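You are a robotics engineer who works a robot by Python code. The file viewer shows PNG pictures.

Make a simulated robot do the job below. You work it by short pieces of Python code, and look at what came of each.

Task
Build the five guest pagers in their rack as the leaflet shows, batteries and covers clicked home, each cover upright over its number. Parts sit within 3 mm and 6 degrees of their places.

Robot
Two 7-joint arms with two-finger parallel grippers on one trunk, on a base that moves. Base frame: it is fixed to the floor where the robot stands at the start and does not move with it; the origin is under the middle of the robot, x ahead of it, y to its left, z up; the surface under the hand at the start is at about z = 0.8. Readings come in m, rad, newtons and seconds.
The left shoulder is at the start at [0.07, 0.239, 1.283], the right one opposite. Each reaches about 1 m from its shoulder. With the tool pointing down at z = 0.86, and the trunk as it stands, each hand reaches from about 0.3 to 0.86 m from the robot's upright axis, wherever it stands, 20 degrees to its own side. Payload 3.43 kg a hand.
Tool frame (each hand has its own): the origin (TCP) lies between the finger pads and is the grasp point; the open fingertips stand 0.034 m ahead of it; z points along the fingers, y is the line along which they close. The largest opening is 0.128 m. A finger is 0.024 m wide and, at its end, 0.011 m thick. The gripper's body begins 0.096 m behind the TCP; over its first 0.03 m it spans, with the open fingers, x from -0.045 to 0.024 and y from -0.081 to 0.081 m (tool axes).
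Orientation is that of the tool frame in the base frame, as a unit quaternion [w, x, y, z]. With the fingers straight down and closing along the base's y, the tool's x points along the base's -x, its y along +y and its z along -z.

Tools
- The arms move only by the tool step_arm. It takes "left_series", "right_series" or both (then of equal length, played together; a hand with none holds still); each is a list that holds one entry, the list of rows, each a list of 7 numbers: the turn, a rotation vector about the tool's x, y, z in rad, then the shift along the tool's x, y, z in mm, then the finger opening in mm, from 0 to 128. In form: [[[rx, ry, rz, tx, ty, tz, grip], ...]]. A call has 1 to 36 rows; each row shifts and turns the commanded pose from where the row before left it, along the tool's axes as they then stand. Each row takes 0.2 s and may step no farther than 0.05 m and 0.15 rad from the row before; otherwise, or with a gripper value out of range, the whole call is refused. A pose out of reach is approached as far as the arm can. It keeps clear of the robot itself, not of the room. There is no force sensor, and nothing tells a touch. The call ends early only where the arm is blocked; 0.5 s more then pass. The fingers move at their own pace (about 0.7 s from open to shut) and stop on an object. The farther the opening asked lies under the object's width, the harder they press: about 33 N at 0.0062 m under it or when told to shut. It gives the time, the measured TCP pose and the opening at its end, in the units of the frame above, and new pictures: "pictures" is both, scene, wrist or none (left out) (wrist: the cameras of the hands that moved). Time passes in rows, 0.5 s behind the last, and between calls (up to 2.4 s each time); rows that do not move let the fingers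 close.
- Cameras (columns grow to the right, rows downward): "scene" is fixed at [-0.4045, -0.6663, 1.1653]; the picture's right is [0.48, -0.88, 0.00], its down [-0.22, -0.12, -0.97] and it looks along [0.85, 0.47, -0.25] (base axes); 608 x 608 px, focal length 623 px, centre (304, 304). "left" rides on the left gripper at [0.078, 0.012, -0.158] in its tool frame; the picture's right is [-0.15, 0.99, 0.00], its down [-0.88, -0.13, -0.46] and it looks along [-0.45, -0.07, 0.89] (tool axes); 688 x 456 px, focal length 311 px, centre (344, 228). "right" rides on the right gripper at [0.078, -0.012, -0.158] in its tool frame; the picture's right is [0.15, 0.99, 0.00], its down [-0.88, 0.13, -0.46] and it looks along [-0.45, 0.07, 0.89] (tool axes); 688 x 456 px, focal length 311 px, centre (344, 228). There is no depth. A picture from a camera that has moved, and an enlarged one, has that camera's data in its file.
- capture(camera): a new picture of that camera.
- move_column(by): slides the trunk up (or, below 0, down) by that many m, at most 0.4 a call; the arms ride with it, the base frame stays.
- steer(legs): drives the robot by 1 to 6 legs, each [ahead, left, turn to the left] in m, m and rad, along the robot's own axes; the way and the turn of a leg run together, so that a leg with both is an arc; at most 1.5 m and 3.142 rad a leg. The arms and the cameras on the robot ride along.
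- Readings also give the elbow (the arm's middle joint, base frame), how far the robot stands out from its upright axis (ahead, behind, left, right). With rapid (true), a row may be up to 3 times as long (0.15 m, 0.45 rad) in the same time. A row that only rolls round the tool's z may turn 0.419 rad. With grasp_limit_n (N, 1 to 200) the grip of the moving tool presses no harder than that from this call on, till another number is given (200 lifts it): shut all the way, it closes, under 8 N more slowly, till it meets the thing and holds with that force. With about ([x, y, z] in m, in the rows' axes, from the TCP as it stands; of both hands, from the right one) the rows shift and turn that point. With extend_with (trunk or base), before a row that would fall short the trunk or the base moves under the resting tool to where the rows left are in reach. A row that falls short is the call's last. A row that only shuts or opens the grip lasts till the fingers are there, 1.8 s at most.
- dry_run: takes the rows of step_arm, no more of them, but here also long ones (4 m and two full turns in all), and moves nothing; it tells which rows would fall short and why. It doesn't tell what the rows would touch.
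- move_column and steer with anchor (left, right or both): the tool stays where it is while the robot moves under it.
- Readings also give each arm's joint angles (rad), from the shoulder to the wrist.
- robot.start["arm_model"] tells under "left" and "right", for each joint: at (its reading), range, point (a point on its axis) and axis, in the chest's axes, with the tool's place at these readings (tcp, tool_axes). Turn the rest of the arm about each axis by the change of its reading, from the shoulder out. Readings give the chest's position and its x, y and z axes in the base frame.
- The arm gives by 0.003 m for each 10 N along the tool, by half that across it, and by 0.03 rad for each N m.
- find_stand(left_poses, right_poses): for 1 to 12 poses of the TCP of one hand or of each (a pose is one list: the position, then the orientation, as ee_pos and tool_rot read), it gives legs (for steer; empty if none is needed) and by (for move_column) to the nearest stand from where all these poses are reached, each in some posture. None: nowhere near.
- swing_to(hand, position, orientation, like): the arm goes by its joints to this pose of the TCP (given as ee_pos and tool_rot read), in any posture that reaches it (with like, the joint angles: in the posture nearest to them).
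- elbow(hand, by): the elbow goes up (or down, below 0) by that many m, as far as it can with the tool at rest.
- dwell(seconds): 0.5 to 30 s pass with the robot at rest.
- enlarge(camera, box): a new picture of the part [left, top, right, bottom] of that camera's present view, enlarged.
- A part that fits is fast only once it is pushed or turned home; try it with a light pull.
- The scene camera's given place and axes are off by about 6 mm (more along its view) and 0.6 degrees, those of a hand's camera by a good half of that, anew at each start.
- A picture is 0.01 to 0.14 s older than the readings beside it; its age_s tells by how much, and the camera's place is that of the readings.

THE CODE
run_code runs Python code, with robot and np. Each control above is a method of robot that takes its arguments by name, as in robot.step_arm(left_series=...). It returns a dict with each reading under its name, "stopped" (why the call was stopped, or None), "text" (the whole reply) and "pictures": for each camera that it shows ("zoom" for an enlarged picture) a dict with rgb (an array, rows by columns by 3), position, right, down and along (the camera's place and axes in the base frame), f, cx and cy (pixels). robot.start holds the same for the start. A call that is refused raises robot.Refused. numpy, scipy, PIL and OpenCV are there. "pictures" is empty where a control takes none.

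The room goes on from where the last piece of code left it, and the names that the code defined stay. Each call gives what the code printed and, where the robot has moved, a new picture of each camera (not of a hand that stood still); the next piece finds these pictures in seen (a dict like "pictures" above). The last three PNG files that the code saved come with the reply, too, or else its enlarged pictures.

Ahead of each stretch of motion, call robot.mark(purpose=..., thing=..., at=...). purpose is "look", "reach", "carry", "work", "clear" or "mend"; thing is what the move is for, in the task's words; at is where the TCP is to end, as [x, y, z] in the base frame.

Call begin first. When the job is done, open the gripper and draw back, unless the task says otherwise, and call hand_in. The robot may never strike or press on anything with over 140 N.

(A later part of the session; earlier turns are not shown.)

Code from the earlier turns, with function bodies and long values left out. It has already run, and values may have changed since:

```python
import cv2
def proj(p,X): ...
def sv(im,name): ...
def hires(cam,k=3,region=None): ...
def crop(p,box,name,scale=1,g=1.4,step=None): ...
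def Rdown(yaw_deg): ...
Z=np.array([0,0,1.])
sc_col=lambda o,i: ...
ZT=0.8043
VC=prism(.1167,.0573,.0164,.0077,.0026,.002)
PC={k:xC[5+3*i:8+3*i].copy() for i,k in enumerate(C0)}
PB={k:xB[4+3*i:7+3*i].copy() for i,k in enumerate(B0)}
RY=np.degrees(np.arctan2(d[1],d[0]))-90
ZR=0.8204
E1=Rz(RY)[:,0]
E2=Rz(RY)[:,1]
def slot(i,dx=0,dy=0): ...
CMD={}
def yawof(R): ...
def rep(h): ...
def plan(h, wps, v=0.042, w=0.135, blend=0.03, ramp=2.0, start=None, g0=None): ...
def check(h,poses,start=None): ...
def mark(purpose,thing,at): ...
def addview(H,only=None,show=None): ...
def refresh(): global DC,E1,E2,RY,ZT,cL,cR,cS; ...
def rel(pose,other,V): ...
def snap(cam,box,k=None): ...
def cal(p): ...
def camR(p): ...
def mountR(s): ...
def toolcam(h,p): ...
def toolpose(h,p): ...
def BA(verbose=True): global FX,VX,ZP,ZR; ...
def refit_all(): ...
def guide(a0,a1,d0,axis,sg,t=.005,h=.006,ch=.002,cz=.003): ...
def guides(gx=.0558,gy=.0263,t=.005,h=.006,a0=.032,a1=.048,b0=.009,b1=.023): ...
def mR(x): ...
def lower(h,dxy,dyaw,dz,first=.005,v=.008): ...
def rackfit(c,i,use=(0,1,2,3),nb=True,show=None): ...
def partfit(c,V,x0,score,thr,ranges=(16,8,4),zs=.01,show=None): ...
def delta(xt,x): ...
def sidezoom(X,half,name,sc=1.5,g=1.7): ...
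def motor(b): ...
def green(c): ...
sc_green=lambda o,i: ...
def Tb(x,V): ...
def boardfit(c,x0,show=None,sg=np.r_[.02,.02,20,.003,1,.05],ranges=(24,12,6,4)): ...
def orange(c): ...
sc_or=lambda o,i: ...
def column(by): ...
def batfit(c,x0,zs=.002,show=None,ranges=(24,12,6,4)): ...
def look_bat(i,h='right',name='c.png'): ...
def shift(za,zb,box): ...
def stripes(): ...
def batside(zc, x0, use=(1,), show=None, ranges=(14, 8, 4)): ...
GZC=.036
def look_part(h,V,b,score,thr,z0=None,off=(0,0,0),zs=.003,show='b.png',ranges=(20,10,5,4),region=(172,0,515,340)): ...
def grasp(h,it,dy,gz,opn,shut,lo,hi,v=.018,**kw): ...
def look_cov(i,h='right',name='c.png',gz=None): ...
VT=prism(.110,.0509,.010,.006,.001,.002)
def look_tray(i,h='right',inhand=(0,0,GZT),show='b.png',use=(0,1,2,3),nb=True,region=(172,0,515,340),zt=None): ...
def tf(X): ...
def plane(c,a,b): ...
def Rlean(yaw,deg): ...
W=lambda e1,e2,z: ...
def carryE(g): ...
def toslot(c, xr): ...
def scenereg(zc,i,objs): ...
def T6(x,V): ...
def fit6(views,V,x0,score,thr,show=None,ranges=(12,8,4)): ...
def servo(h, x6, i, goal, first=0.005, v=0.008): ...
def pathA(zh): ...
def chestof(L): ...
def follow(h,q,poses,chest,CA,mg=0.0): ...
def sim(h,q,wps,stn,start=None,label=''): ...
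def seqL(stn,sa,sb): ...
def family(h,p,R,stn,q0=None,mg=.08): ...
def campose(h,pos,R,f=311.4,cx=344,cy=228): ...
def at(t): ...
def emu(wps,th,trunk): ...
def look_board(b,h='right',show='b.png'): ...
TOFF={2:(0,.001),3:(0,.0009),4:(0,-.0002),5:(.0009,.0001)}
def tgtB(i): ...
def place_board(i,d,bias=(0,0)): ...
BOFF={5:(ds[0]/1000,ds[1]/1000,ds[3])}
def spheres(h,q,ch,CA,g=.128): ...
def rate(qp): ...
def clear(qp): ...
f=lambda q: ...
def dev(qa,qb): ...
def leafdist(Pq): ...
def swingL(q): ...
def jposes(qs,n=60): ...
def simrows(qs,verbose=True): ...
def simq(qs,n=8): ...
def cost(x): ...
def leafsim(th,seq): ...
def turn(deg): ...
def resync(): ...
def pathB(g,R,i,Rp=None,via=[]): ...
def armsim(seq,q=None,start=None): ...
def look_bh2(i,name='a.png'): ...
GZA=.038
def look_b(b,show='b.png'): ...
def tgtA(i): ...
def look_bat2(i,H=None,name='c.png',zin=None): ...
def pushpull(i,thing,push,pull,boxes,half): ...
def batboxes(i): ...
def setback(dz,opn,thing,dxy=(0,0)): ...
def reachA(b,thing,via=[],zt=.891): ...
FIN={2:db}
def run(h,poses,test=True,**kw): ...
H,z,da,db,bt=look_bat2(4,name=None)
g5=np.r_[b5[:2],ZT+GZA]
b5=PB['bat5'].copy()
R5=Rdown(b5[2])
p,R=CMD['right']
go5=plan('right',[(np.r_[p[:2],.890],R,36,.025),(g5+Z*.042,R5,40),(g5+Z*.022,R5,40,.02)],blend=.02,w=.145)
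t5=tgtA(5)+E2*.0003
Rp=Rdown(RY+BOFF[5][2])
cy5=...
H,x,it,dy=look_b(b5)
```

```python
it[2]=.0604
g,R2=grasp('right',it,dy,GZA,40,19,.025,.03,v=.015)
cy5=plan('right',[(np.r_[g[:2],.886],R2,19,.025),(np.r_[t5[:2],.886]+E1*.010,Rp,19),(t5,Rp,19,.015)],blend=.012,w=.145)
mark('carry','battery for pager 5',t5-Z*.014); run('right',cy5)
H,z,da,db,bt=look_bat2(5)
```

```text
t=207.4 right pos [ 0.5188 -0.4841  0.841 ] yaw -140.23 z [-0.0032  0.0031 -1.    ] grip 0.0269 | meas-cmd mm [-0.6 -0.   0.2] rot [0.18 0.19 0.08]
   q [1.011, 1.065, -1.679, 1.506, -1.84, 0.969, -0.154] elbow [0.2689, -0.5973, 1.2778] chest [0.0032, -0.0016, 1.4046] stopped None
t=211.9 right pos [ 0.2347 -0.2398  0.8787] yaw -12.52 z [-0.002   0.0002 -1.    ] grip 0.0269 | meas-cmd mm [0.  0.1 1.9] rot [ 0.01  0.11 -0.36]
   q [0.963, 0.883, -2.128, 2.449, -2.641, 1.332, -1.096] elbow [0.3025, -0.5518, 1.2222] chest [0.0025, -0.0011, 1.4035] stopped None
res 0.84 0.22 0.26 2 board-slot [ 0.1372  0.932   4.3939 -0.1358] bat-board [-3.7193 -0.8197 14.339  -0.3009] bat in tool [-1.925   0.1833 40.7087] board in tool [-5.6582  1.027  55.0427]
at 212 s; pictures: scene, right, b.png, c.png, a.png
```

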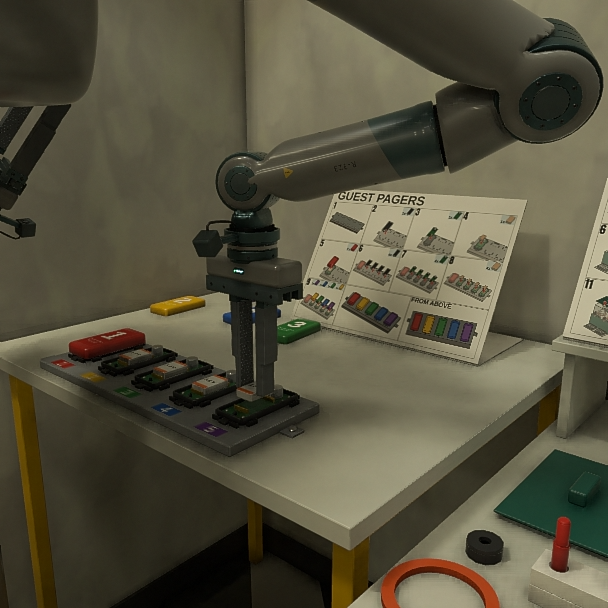

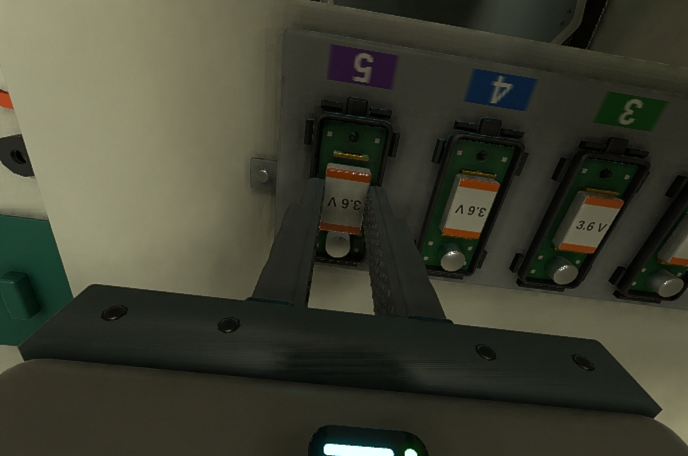

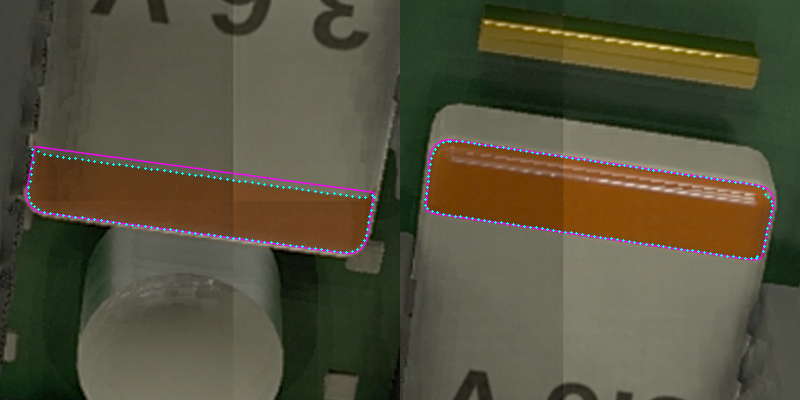

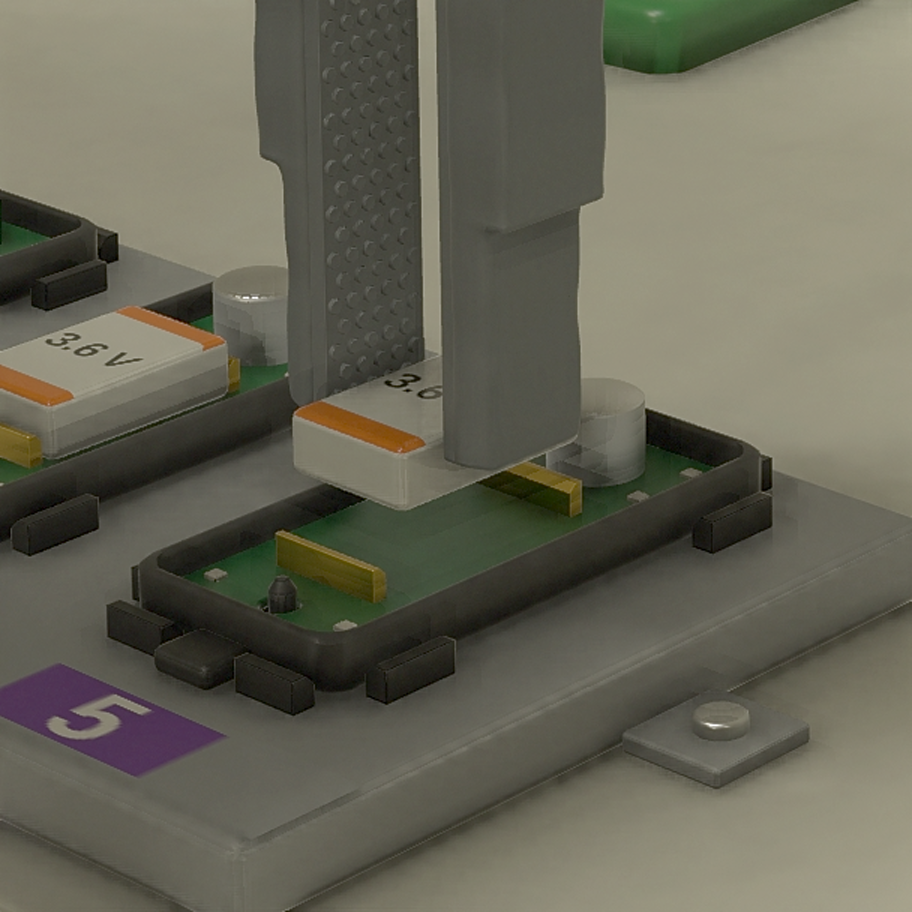

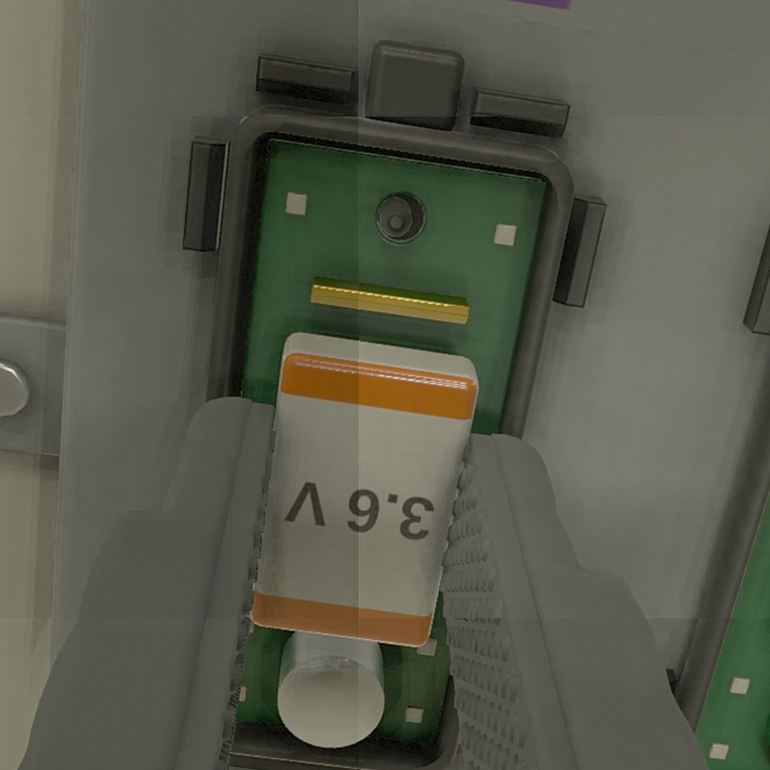

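```python
run('right',lower('right',(-.0009,.0009),.3,.0152))
H,z,da,db,bt=look_bat2(5,name=None)
assert abs(bt[0]+6.6)<1.0 and bt[2]<41 and abs(da[1])<1.2, 'not between the clips'
zs_=pushpull(5,'battery of pager 5',.0098,.0128,batboxes(5),60)
H,z,da,db,bt=look_bat2(5,name=None)
```

```text
t=213.1 right pos [ 0.2337 -0.2375  0.8643] yaw -12.52 z [-0.002   0.0002 -1.    ] grip 0.0269 | meas-cmd mm [-0.3  1.4  2.7] rot [ 0.01  0.11 -0.66]
   q [0.939, 0.869, -2.128, 2.41, -2.656, 1.311, -1.098] elbow [0.3007, -0.5501, 1.2139] chest [0.0025, -0.0011, 1.4036] stopped None
res 0.96 0.21 0.64 4 board-slot [ 0.0706  0.8913  4.2069 -0.2088] bat-board [-5.7174  0.9963  2.9058 -0.3242] bat in tool [-0.9993  0.1734 37.5595] board in tool [-6.7268 -0.8217 40.4456]
t=214.1 right pos [ 0.2332 -0.2385  0.8631] yaw -12.40 z [ 0.0016 -0.0042 -1.    ] grip 0.0269 | meas-cmd mm [-0.8  0.4 11.3] rot [-0.24 -0.09 -0.54]
   q [0.934, 0.867, -2.126, 2.407, -2.663, 1.314, -1.098] elbow [0.2989, -0.5483, 1.2166] chest [0.0013, -0.0003, 1.4048] stopped None
t=215.7 right pos [ 0.2342 -0.2394  0.8664] yaw -11.93 z [-0.0022 -0.0018 -1.    ] grip 0.0268 | meas-cmd mm [ 0.2 -0.5  1.8] rot [-0.1   0.13 -0.07]
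   q [0.941, 0.873, -2.126, 2.419, -2.658, 1.318, -1.105] elbow [0.3011, -0.5517, 1.214] chest [0.0019, -0.0016, 1.4039] stopped None
  finger: pushed up -1.41 side -0.23 (0.94); pulled up 5.32 side 6.50 (0.87)
  battery: pushed up -2.23 side 2.58 (0.91); pulled up 4.51 side -4.75 (0.91)
  motor: pushed up -0.36 side -0.33 (0.97); pulled up -3.21 side -0.67 (0.84)
  front pad: pushed up -0.29 side -0.27 (0.96); pulled up 3.48 side -0.16 (0.85)
res 1.07 0.20 0.61 4 board-slot [-0.1201  1.1807  7.6761  0.4303] bat-board [-5.531   0.1665  2.4904 -0.4752] bat in tool [-0.9499  0.1401 37.3744] board in tool [-6.4821 -0.0638 39.8595]
at 216 s; pictures: scene, right, c.png, b.png, a.png
```

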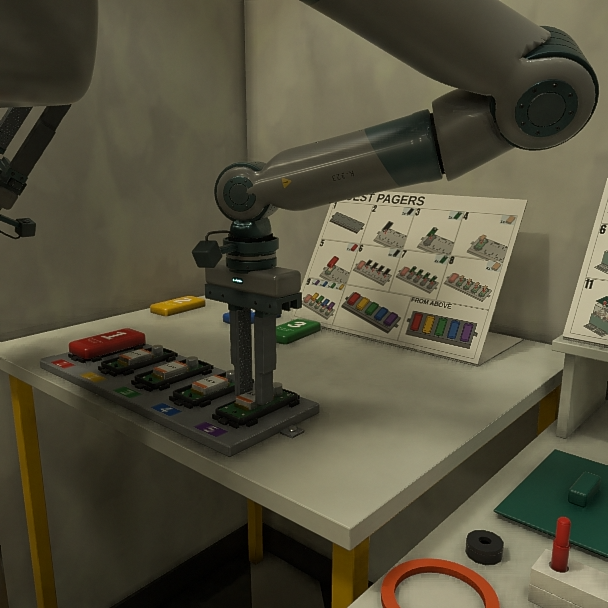

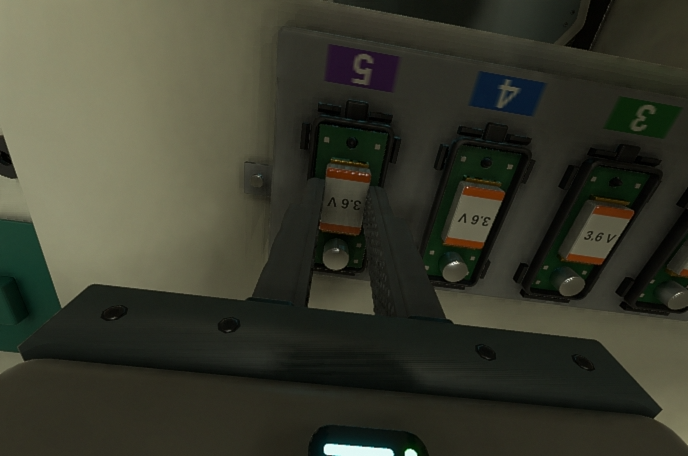

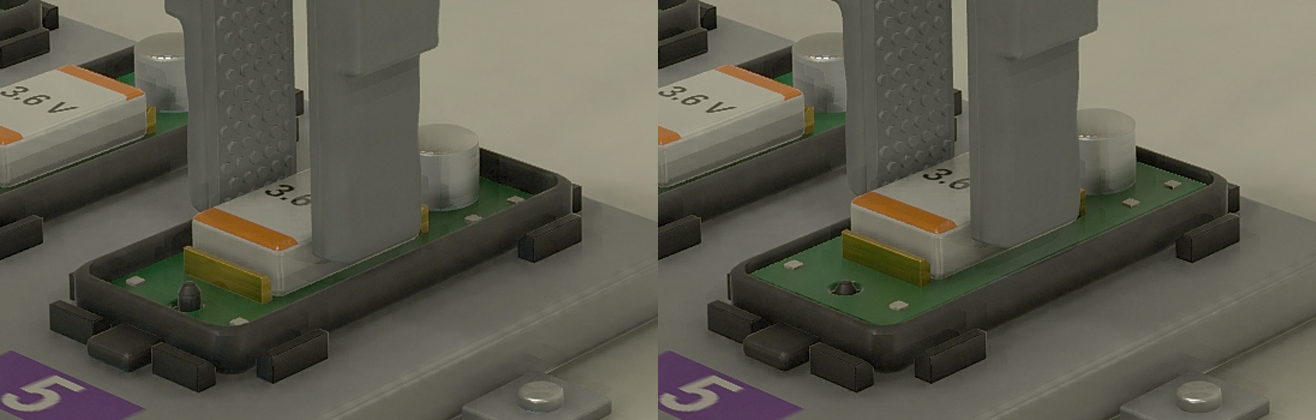

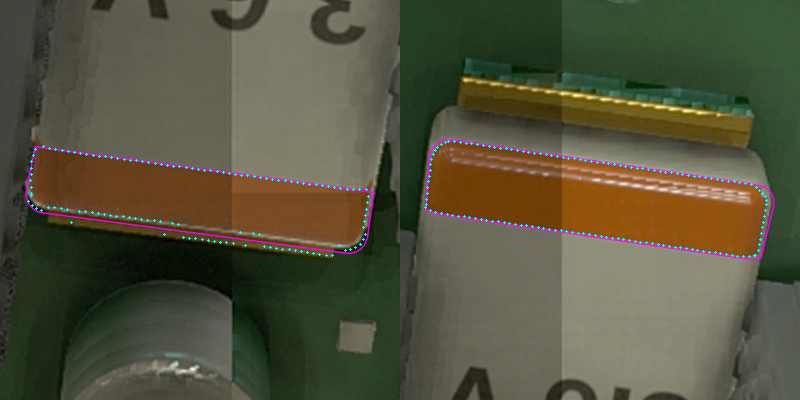

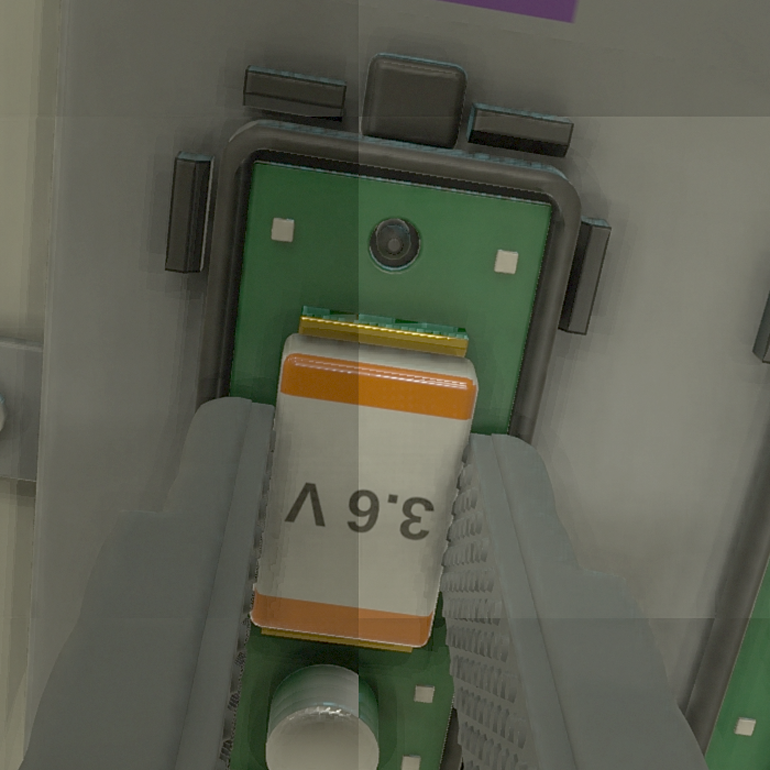

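```python
setback(.0040,36,'battery of pager 5',(.0002,-.0007))
H,z,da,db,bt=look_bat2(5,name=None); FIN[5]=db
print(PC,GZC)
b=PC['c3']; p,R=CMD['right']; Rb=Rdown(b[2]); g=np.r_[b[:2],ZT+GZC]
go=plan('right',[(np.r_[p[:2],.884],R,36,.022),(np.r_[(p+E1*.1+E2*.04)[:2],.892],R,72),(g+Z*.046,Rb,72),(g+Z*.028,Rb,72,.02)],blend=.02)
armsim([('go',go),('dn',plan('right',[(g,Rb,72)],start=go[-1][:2]))])
mark('reach','cover 3',g); run('right',go)
H,x,it,dy=look_part('right',VC,b,sc_col,.08)
```

```text
t=216.5 right pos [ 0.2335 -0.2378  0.864 ] yaw -11.93 z [-0.002   0.0002 -1.    ] grip 0.0268 | meas-cmd mm [-0.5  1.8  3.4] rot [ 0.01  0.11 -0.07]
   q [0.934, 0.871, -2.126, 2.41, -2.665, 1.314, -1.107] elbow [0.3035, -0.5506, 1.2135] chest [0.0019, -0.0017, 1.404] stopped None
t=217.1 right pos [ 0.2337 -0.2367  0.8615] yaw -11.93 z [-0.002   0.0002 -1.    ] grip 0.0361 | meas-cmd mm [-0.3  2.9  0.9] rot [ 0.01  0.11 -0.07]
   q [0.934, 0.871, -2.126, 2.409, -2.665, 1.311, -1.107] elbow [0.3035, -0.5506, 1.2135] chest [0.0019, -0.0017, 1.4039] stopped None
res 1.06 0.24 0.35 5 board-slot [-0.3347  1.0846  4.3419  0.4641] bat-board [-5.0286  0.0831  0.1658 -0.3295] bat in tool [-1.4045 -0.1978 38.9797] board in tool [-6.4321 -0.3203 39.151 ]
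{'c1': array([  0.5022,  -0.1904, -49.7007]), 'c2': array([  0.6357,   0.2242, -10.4436]), 'c3': array([ 0.5926, -0.0937, -7.4226]), 'c4': array([  0.6475,   0.035 , -20.1112]), 'c5': array([ 0.8263,  0.1386, -2.2002])} 0.036
  go err 0 forearm, body, wrist, camera to leaflet; back; wall [0.155 0.093 0.113 0.214 0.231 0.34 ] q [ 1.24  0.35 -1.9   1.43 -1.84  1.11 -1.82]
  dn err 0 forearm, body, wrist, camera to leaflet; back; wall [0.142 0.079 0.1   0.201 0.231 0.34 ] q [ 1.2   0.33 -1.91  1.36 -1.86  1.07 -1.84]
t=220.5 right pos [ 0.5925 -0.0937  0.8669] yaw -7.80 z [-0.0021 -0.0019 -1.    ] grip 0.072 | meas-cmd mm [-0.1 -0.  -0.3] rot [-0.11  0.12 -0.37]
   q [1.227, 0.363, -1.876, 1.452, -1.869, 1.129, -1.796] elbow [0.4536, -0.3616, 1.2582] chest [0.003, 0.0004, 1.406] stopped None
fit [ 0.5947 -0.0929 -7.5262  0.8043] res 0.19 in tool [-2.3061  1.4079 63.5184] dyaw 0.32
at 220 s; pictures: scene, right, a.png, b.png
```

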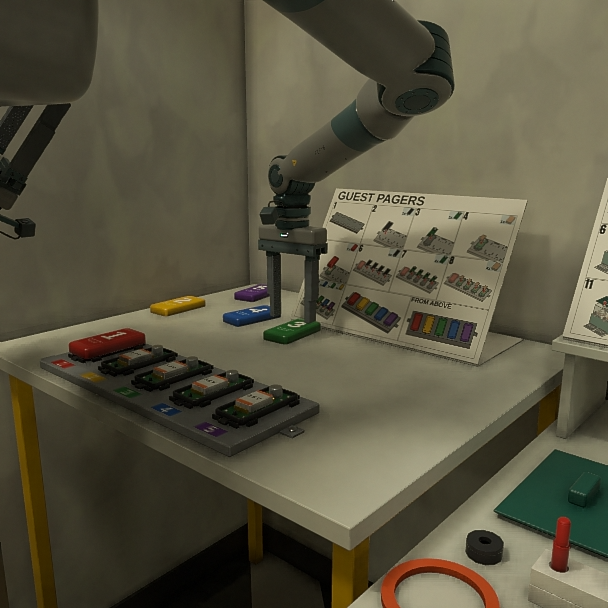

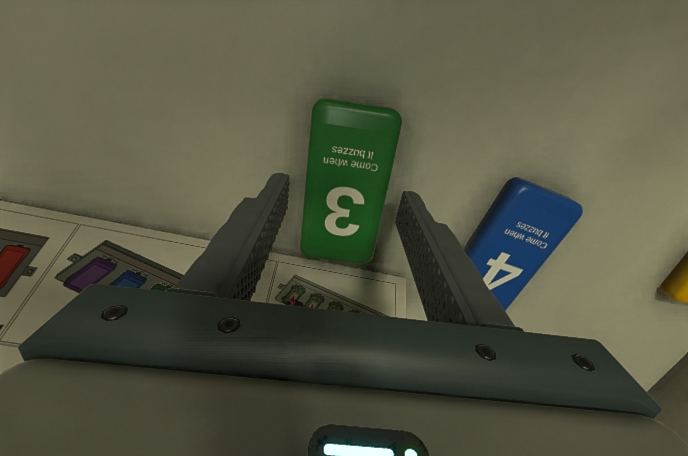

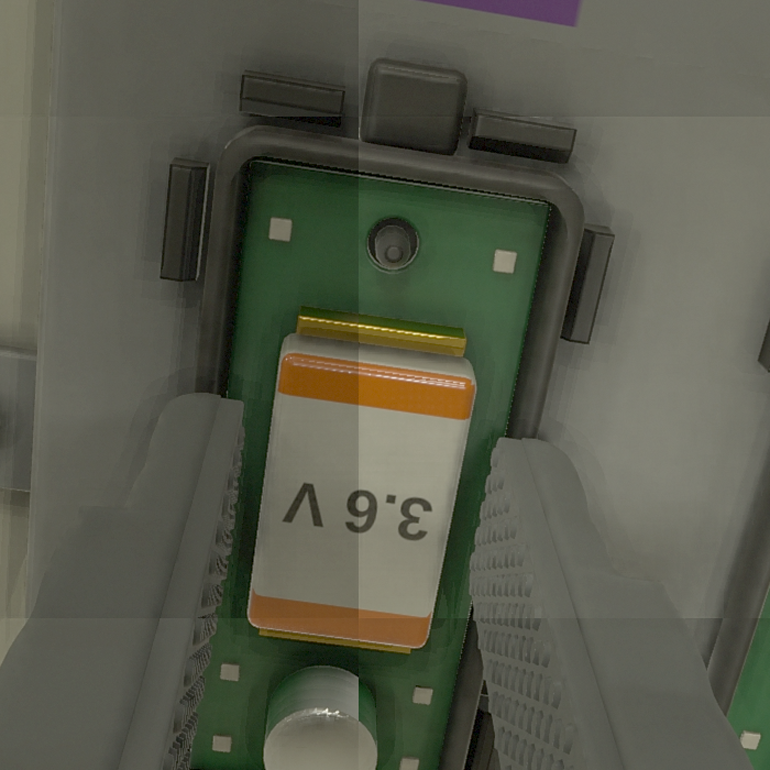

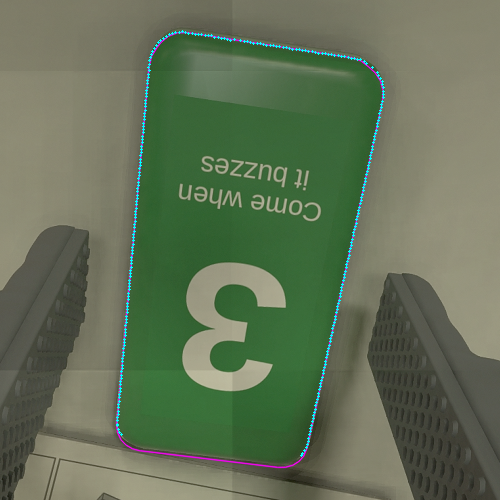

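```python
g,R2=grasp('right',it,dy,GZC,72,47,.053,.06)
H=hires('right',4,[172,0,515,340]); c=cal(H); pt,Rt=toolpose('right',H); x0=pt+Rt@[0,0,GZC]
xc,e=partfit(c,VC,np.r_[x0[:2],yawof(Rt),x0[2]],sc_col,.08,zs=.002); itc=Rt.T@(np.r_[xc[:2],xc[3]]-pt); print('in tool',itc*1000,xc[2]-yawof(Rt),e)
def tgtC(i): return slot(i,*TOFF[i])+Z*(ZR+GZC+.024)
tg=tgtC(3); Rp=Rdown(RY)
cy=plan('right',[(np.r_[g[:2],.880]-E1*.008,R2,47,.025),(np.r_[tg[:2],.895]+E1*.1,Rp,47),(np.r_[tg[:2],.893],Rp,47),(tg,Rp,47,.015)],blend=.02)
mark('carry','cover 3',tg-Z*.017); run('right',cy)
H,z,d=look_cov(3); crop(H,[950,150,1850,1250],'a.png',.9,1.8)
```

```text
t=222.1 right pos [ 0.5936 -0.0913  0.8386] yaw -7.34 z [-0.0061 -0.0016 -1.    ] grip 0.0577 | meas-cmd mm [-1.5  1.3 -1.1] rot [-0.09  0.35 -0.24]
   q [1.187, 0.335, -1.881, 1.374, -1.876, 1.094, -1.841] elbow [0.4505, -0.3514, 1.2408] chest [0.003, 0.0003, 1.406] stopped None
in tool [ 0.2279 -0.0322 36.062 ] -0.23928455334973275 0.42063175677050824
t=224.9 right pos [ 0.2791 -0.0636  0.8817] yaw -12.63 z [-0.0044 -0.0035 -1.    ] grip 0.0577 | meas-cmd mm [0.7 1.7 2.6] rot [-0.2   0.25 -0.31]
   q [1.023, 0.374, -2.019, 2.257, -2.375, 1.459, -0.869] elbow [0.4122, -0.3715, 1.1814] chest [0.002, -0.0004, 1.4044] stopped None
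res 0.36 0.31 cover-slot [-1.5165  1.4258 26.8816 -0.4686] in tool [ 1.5792 -0.0359 36.1398]
at 225 s; pictures: scene, right, c.png, a.png
```

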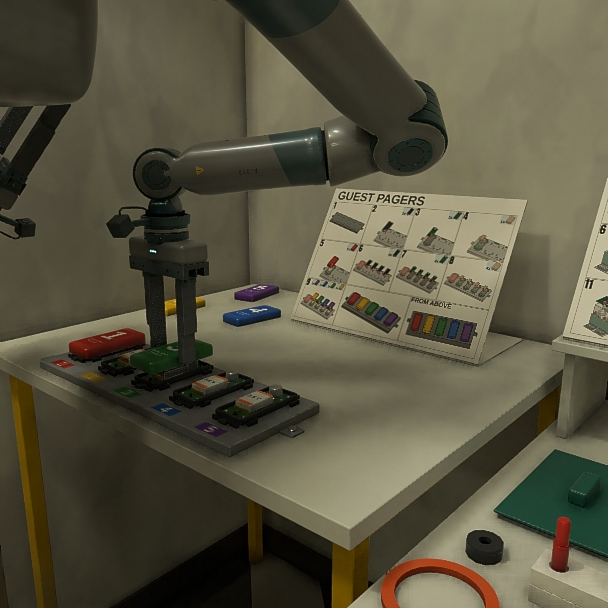

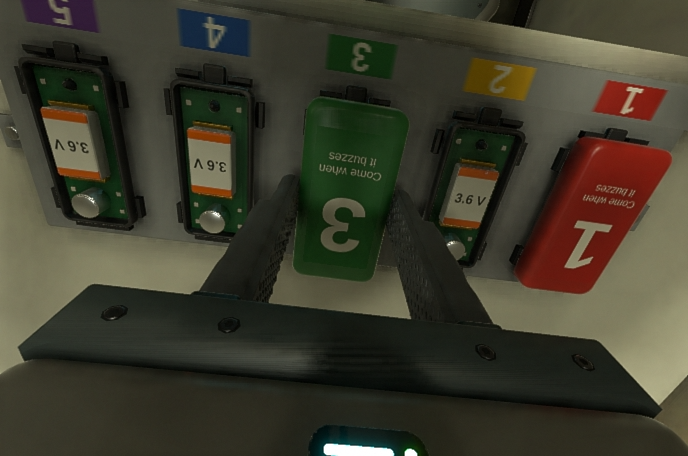

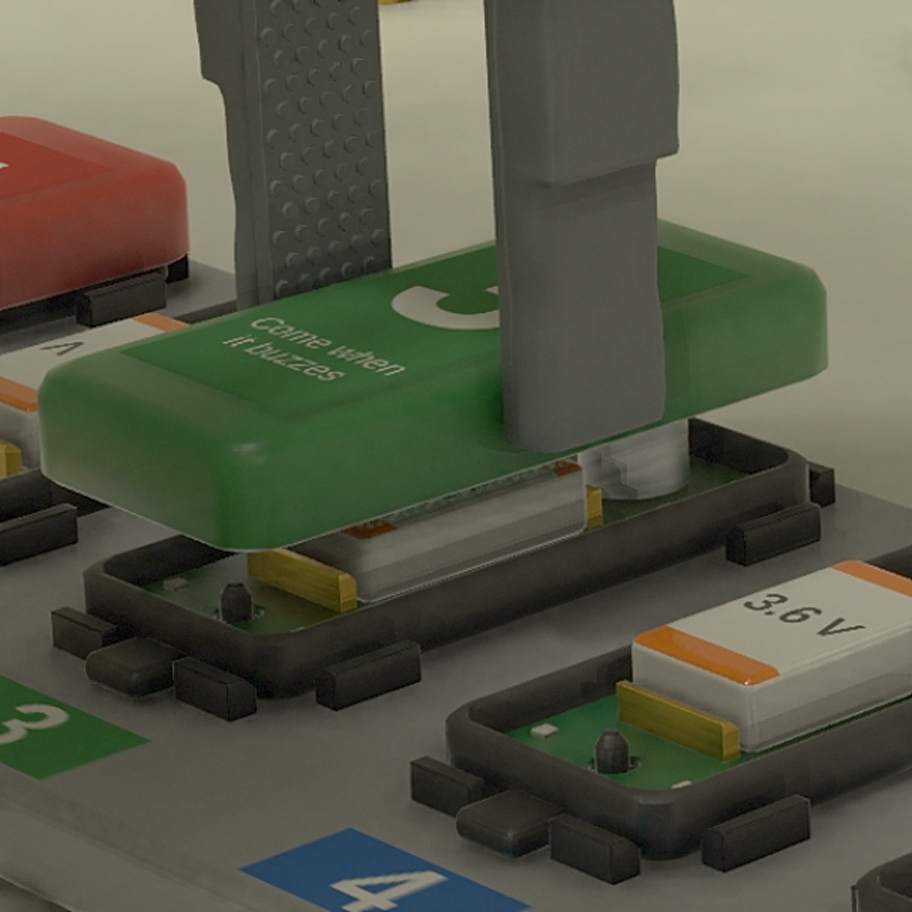

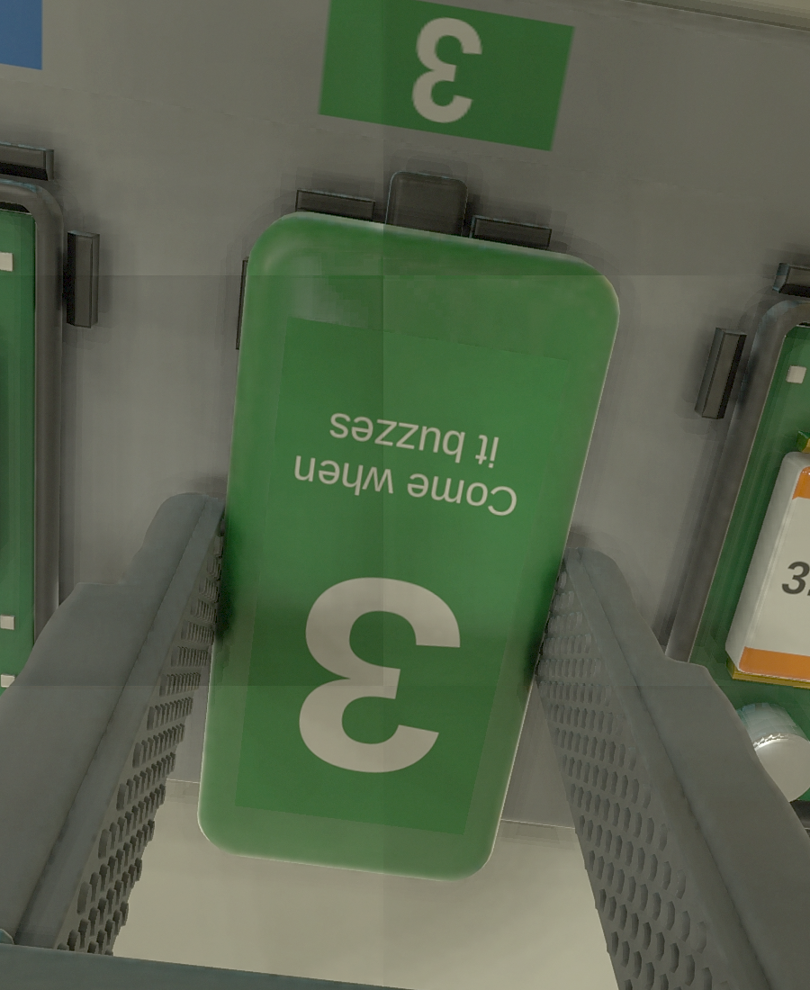

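```python
print(VC.min(0),VC.max(0),VT.min(0),VT.max(0)); print(np.unique(VC[:,2].round(4)))
```

```text
[-0.0583 -0.0286  0.    ] [0.0583 0.0286 0.0164] [-0.055  -0.0255  0.    ] [0.055  0.0255 0.01  ]
[0.     0.0003 0.001  0.002  0.0138 0.0151 0.0161 0.0164]
at 225 s; pictures: none, as the robot has not moved
```

```python
def cov6(i,H,z,show='a.png'):
    c=cal(H); cz=cal(dict(z,cam='scene')); xr,e=rackfit(c,i,use=(2,3)); pt,Rt=toolpose('right',H)
    x0=pt+Rt@[0,0,GZC]; xc,e2=partfit(c,VC,np.r_[x0[:2],RY,x0[2]],sc_col,.08,zs=.002); d=delta(xc,xr)
    ch=toslot(c,xr); cs=toslot(cz,np.r_[slot(i)[:2],RY,ZR])
    x6=fit6([ch,cs],VC,np.r_[d[:3]/1000,0,0,d[3]],sc_col,.08,show=show)
    return x6,ch,cs
x6,ch,cs=cov6(3,H,z)
xs=fit6([cs],VC,x6,sc_col,.08); xh=fit6([ch],VC,x6,sc_col,.08)
im=crop(z,[0,0,608,608],None,2,2.0)
for V,x_,col in((VT,np.r_[0,.0009,0,0,0,0],(255,0,255)),(VC,x6,(0,255,255))):
    uv=proj(cs,T6(x_,V))*2; hull=cv2.convexHull(uv.astype('float32')); cv2.polylines(im,[(hull*8).astype('int32')],True,col,1,cv2.LINE_AA,3)
sv(im,'b.png')
```

```text
pose mm [-1.469   1.6845 26.3195] roll pitch yaw [ 1.3973  0.165  -0.4614] res 0.40
pose mm [-0.1341  1.3107 25.6837] roll pitch yaw [-0.2041 -0.154  -1.0797] res 0.23
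pose mm [-1.5674  1.4749 26.8329] roll pitch yaw [ 0.2911  0.543  -0.4324] res 0.14
at 225 s; pictures: a.png, b.png
```

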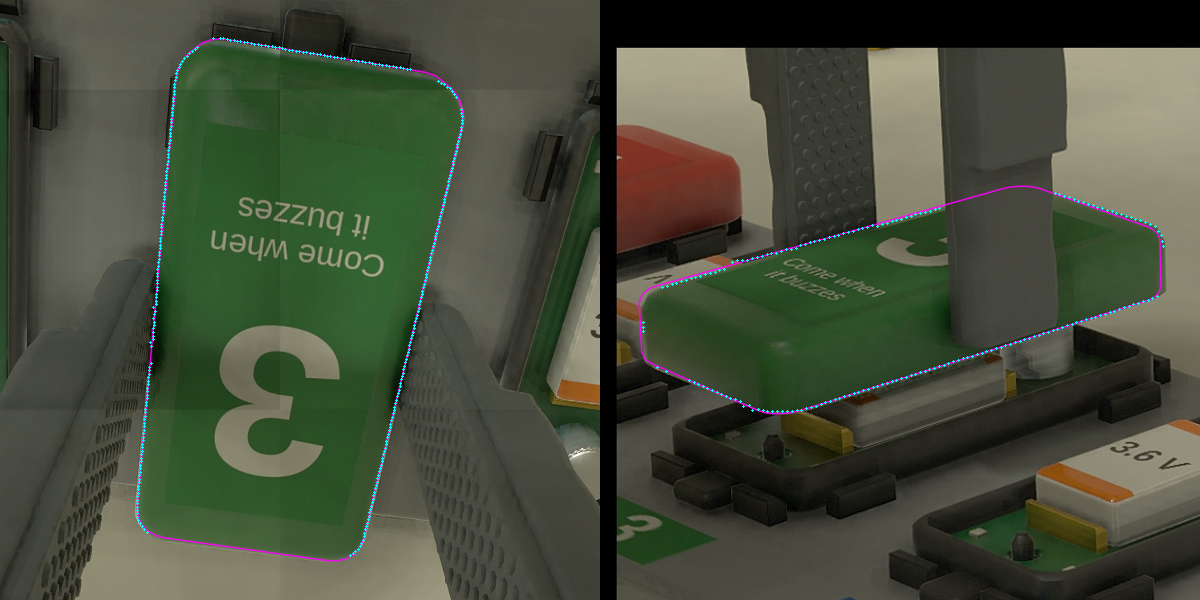

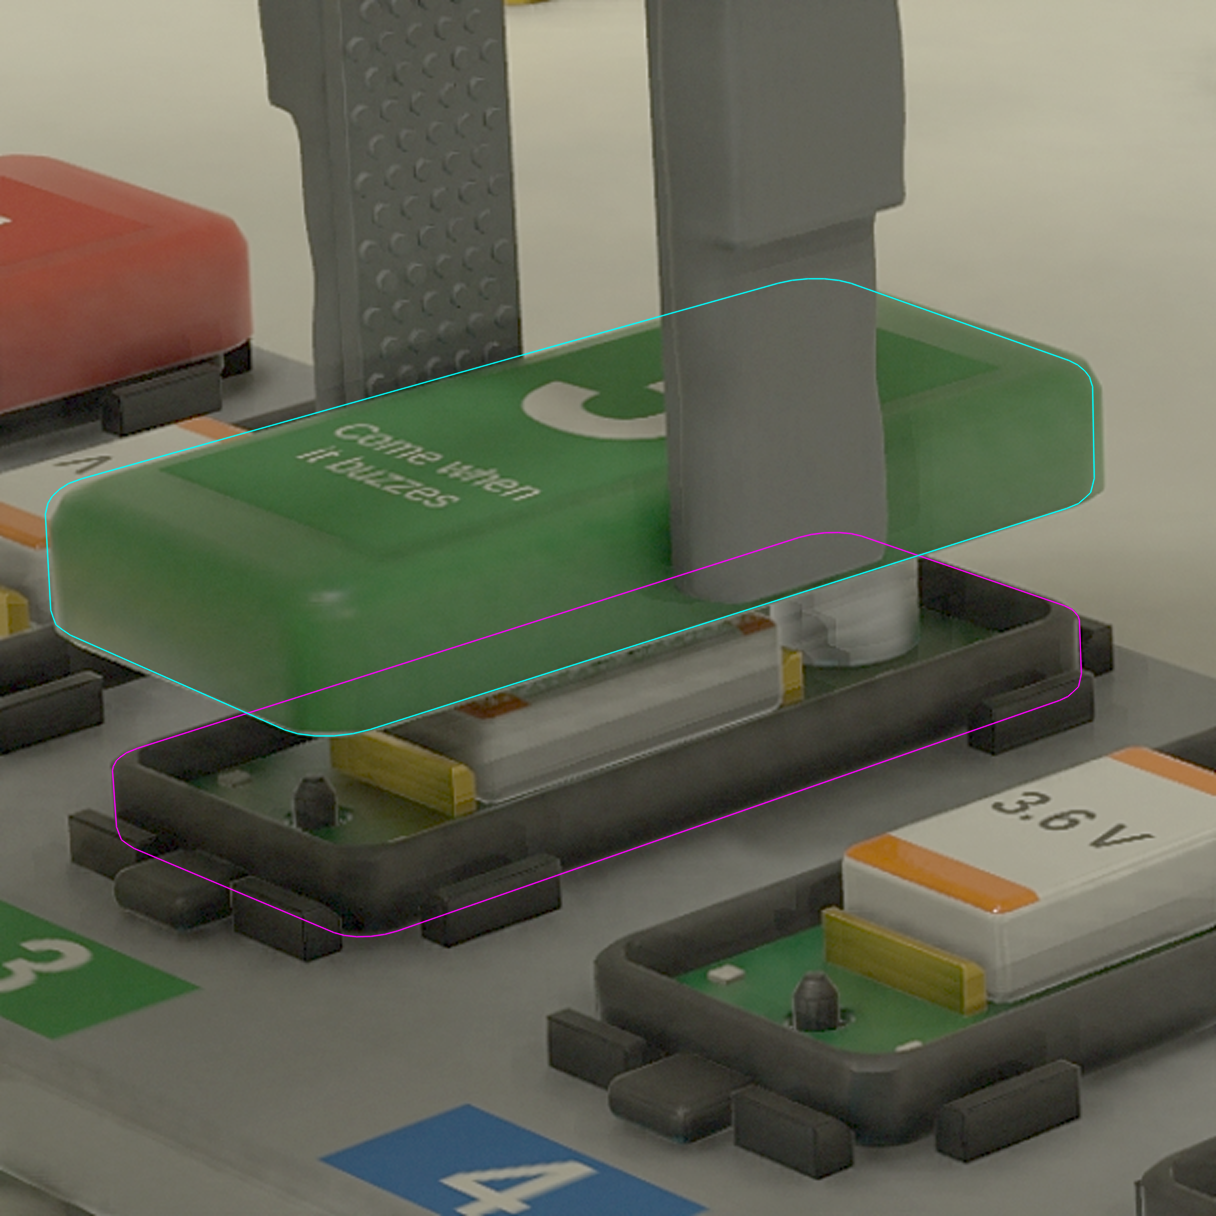

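```python
run('right',lower('right',(.0007,-.0004),.45,.0190))
H,z,d=look_cov(3); x6,ch,cs=cov6(3,H,z); xs=fit6([cs],VC,x6,sc_col,.08)
```

```text
t=226.6 right pos [ 0.2788 -0.0644  0.8638] yaw -12.05 z [-0.0042 -0.0016 -1.    ] grip 0.0577 | meas-cmd mm [-0.2  1.5  3.7] rot [-0.09  0.24 -0.18]
   q [1.0, 0.374, -2.039, 2.211, -2.405, 1.426, -0.895] elbow [0.4048, -0.3695, 1.1676] chest [0.0017, -0.0002, 1.4044] stopped None
res 0.47 0.44 cover-slot [-1.0074  1.2718  7.5151  0.0728] in tool [ 1.5256 -0.0366 36.1932]
pose mm [-0.9507  1.5441  6.9056] roll pitch yaw [1.4827 0.0636 0.0982] res 0.52
pose mm [-0.3463  0.2564  6.592 ] roll pitch yaw [-0.3629 -0.2215 -0.543 ] res 0.31
at 227 s; pictures: scene, right, c.png, a.png
```

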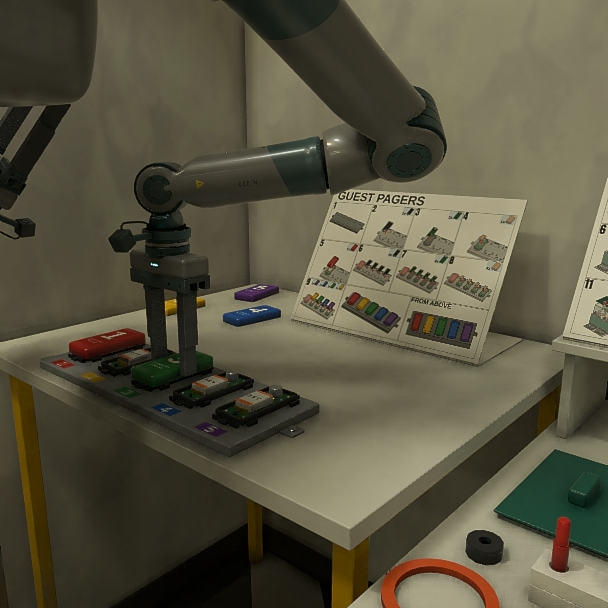

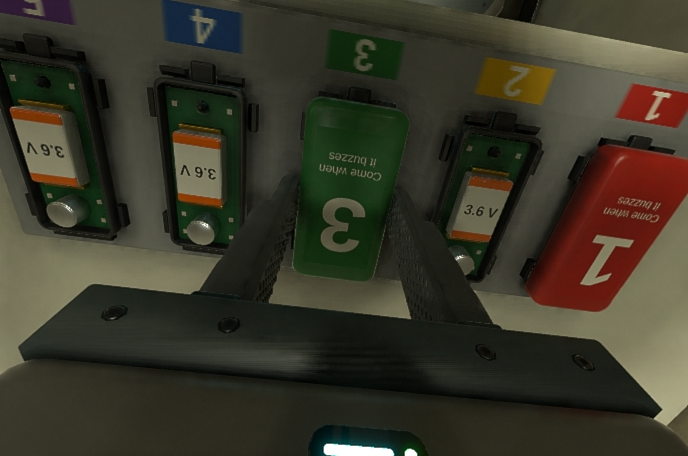

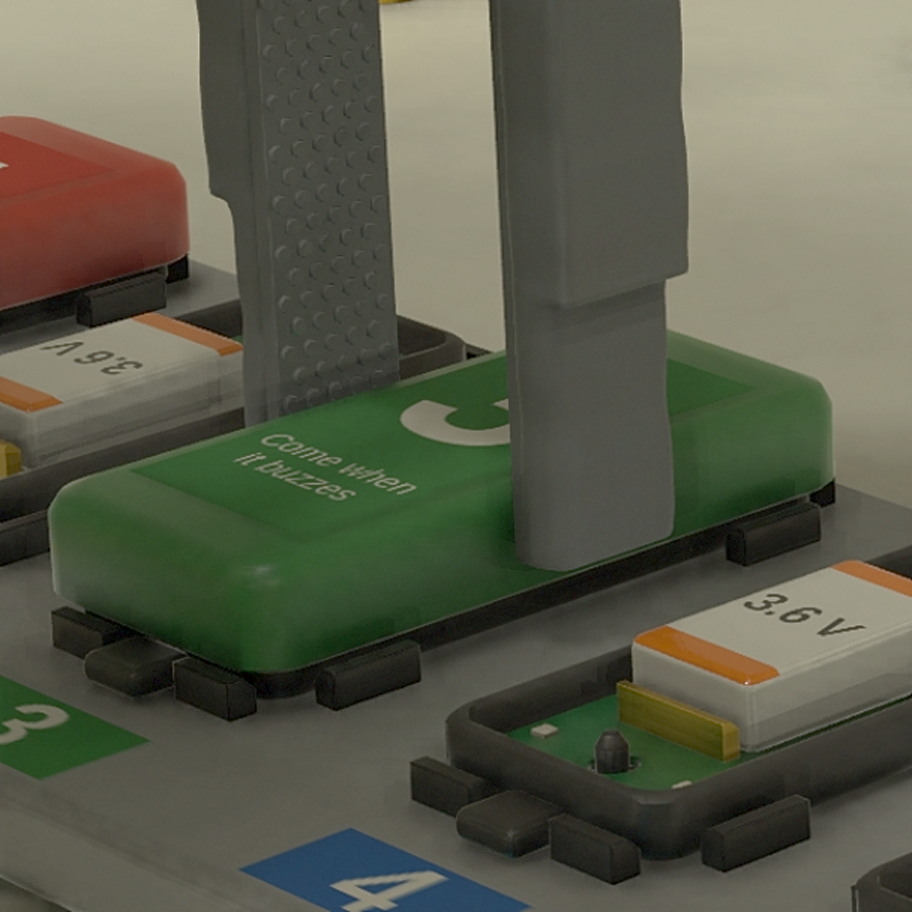

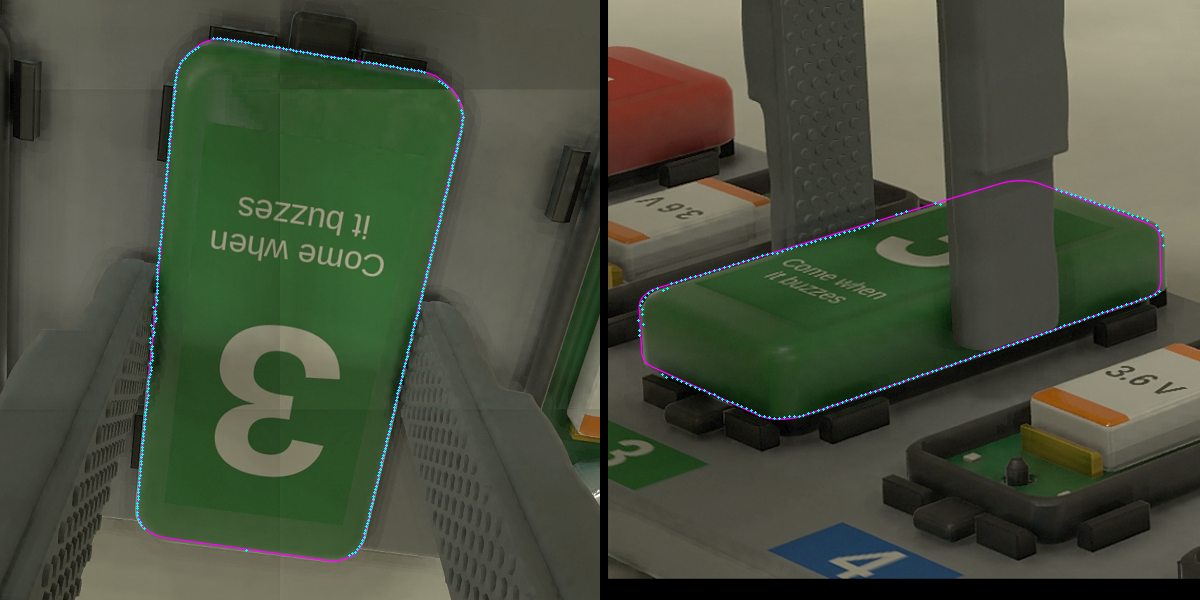

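```python
def covboxes(i): return {'cover text':(slot(i,-.028,0)+Z*(ZR+.0236),22),'tray tab':(slot(i,-.066,-.002)+Z*(ZR+.004),13),'tray side':(slot(i,-.005,-.0255)+Z*(ZR+.001),12)}
zs_=pushpull(3,'cover 3',.0105,.0138,covboxes(3),48)
H,z,d=look_cov(3,name=None)
sv(np.vstack([crop(q,[0,330,608,520],None,2,2.2) for q in zs_]),'a.png')
```

```text
t=227.7 right pos [ 0.2784 -0.0647  0.8639] yaw -12.05 z [-0.0062 -0.0014 -1.    ] grip 0.0577 | meas-cmd mm [-0.6  1.2 14.3] rot [-0.08  0.35 -0.18]
   q [1.0, 0.375, -2.037, 2.208, -2.402, 1.424, -0.901] elbow [0.4099, -0.3692, 1.1711] chest [0.0002, -0.0001, 1.4057] stopped None
t=229.1 right pos [ 0.2797 -0.066   0.8641] yaw -12.06 z [-0.0062 -0.0014 -1.    ] grip 0.0577 | meas-cmd mm [ 0.7 -0.1  0.7] rot [-0.08  0.35 -0.19]
   q [1.004, 0.375, -2.033, 2.218, -2.398, 1.433, -0.894] elbow [0.4059, -0.3693, 1.1708] chest [0.0025, 0.0001, 1.4051] stopped None
  cover text: pushed up -0.10 side 0.11 (0.79); pulled up 2.75 side 0.36 (0.89)
  tray tab: pushed up -0.03 side -0.26 (0.89); pulled up 2.76 side 0.26 (0.68)
  tray side: pushed up 0.02 side 0.40 (0.99); pulled up -5.08 side -4.24 (0.96)
res 0.49 0.39 cover-slot [-1.2643  0.9042 10.5269  0.0483] in tool [ 1.5553 -0.0289 36.236 ]
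at 229 s; pictures: scene, right, c.png, a.png
```

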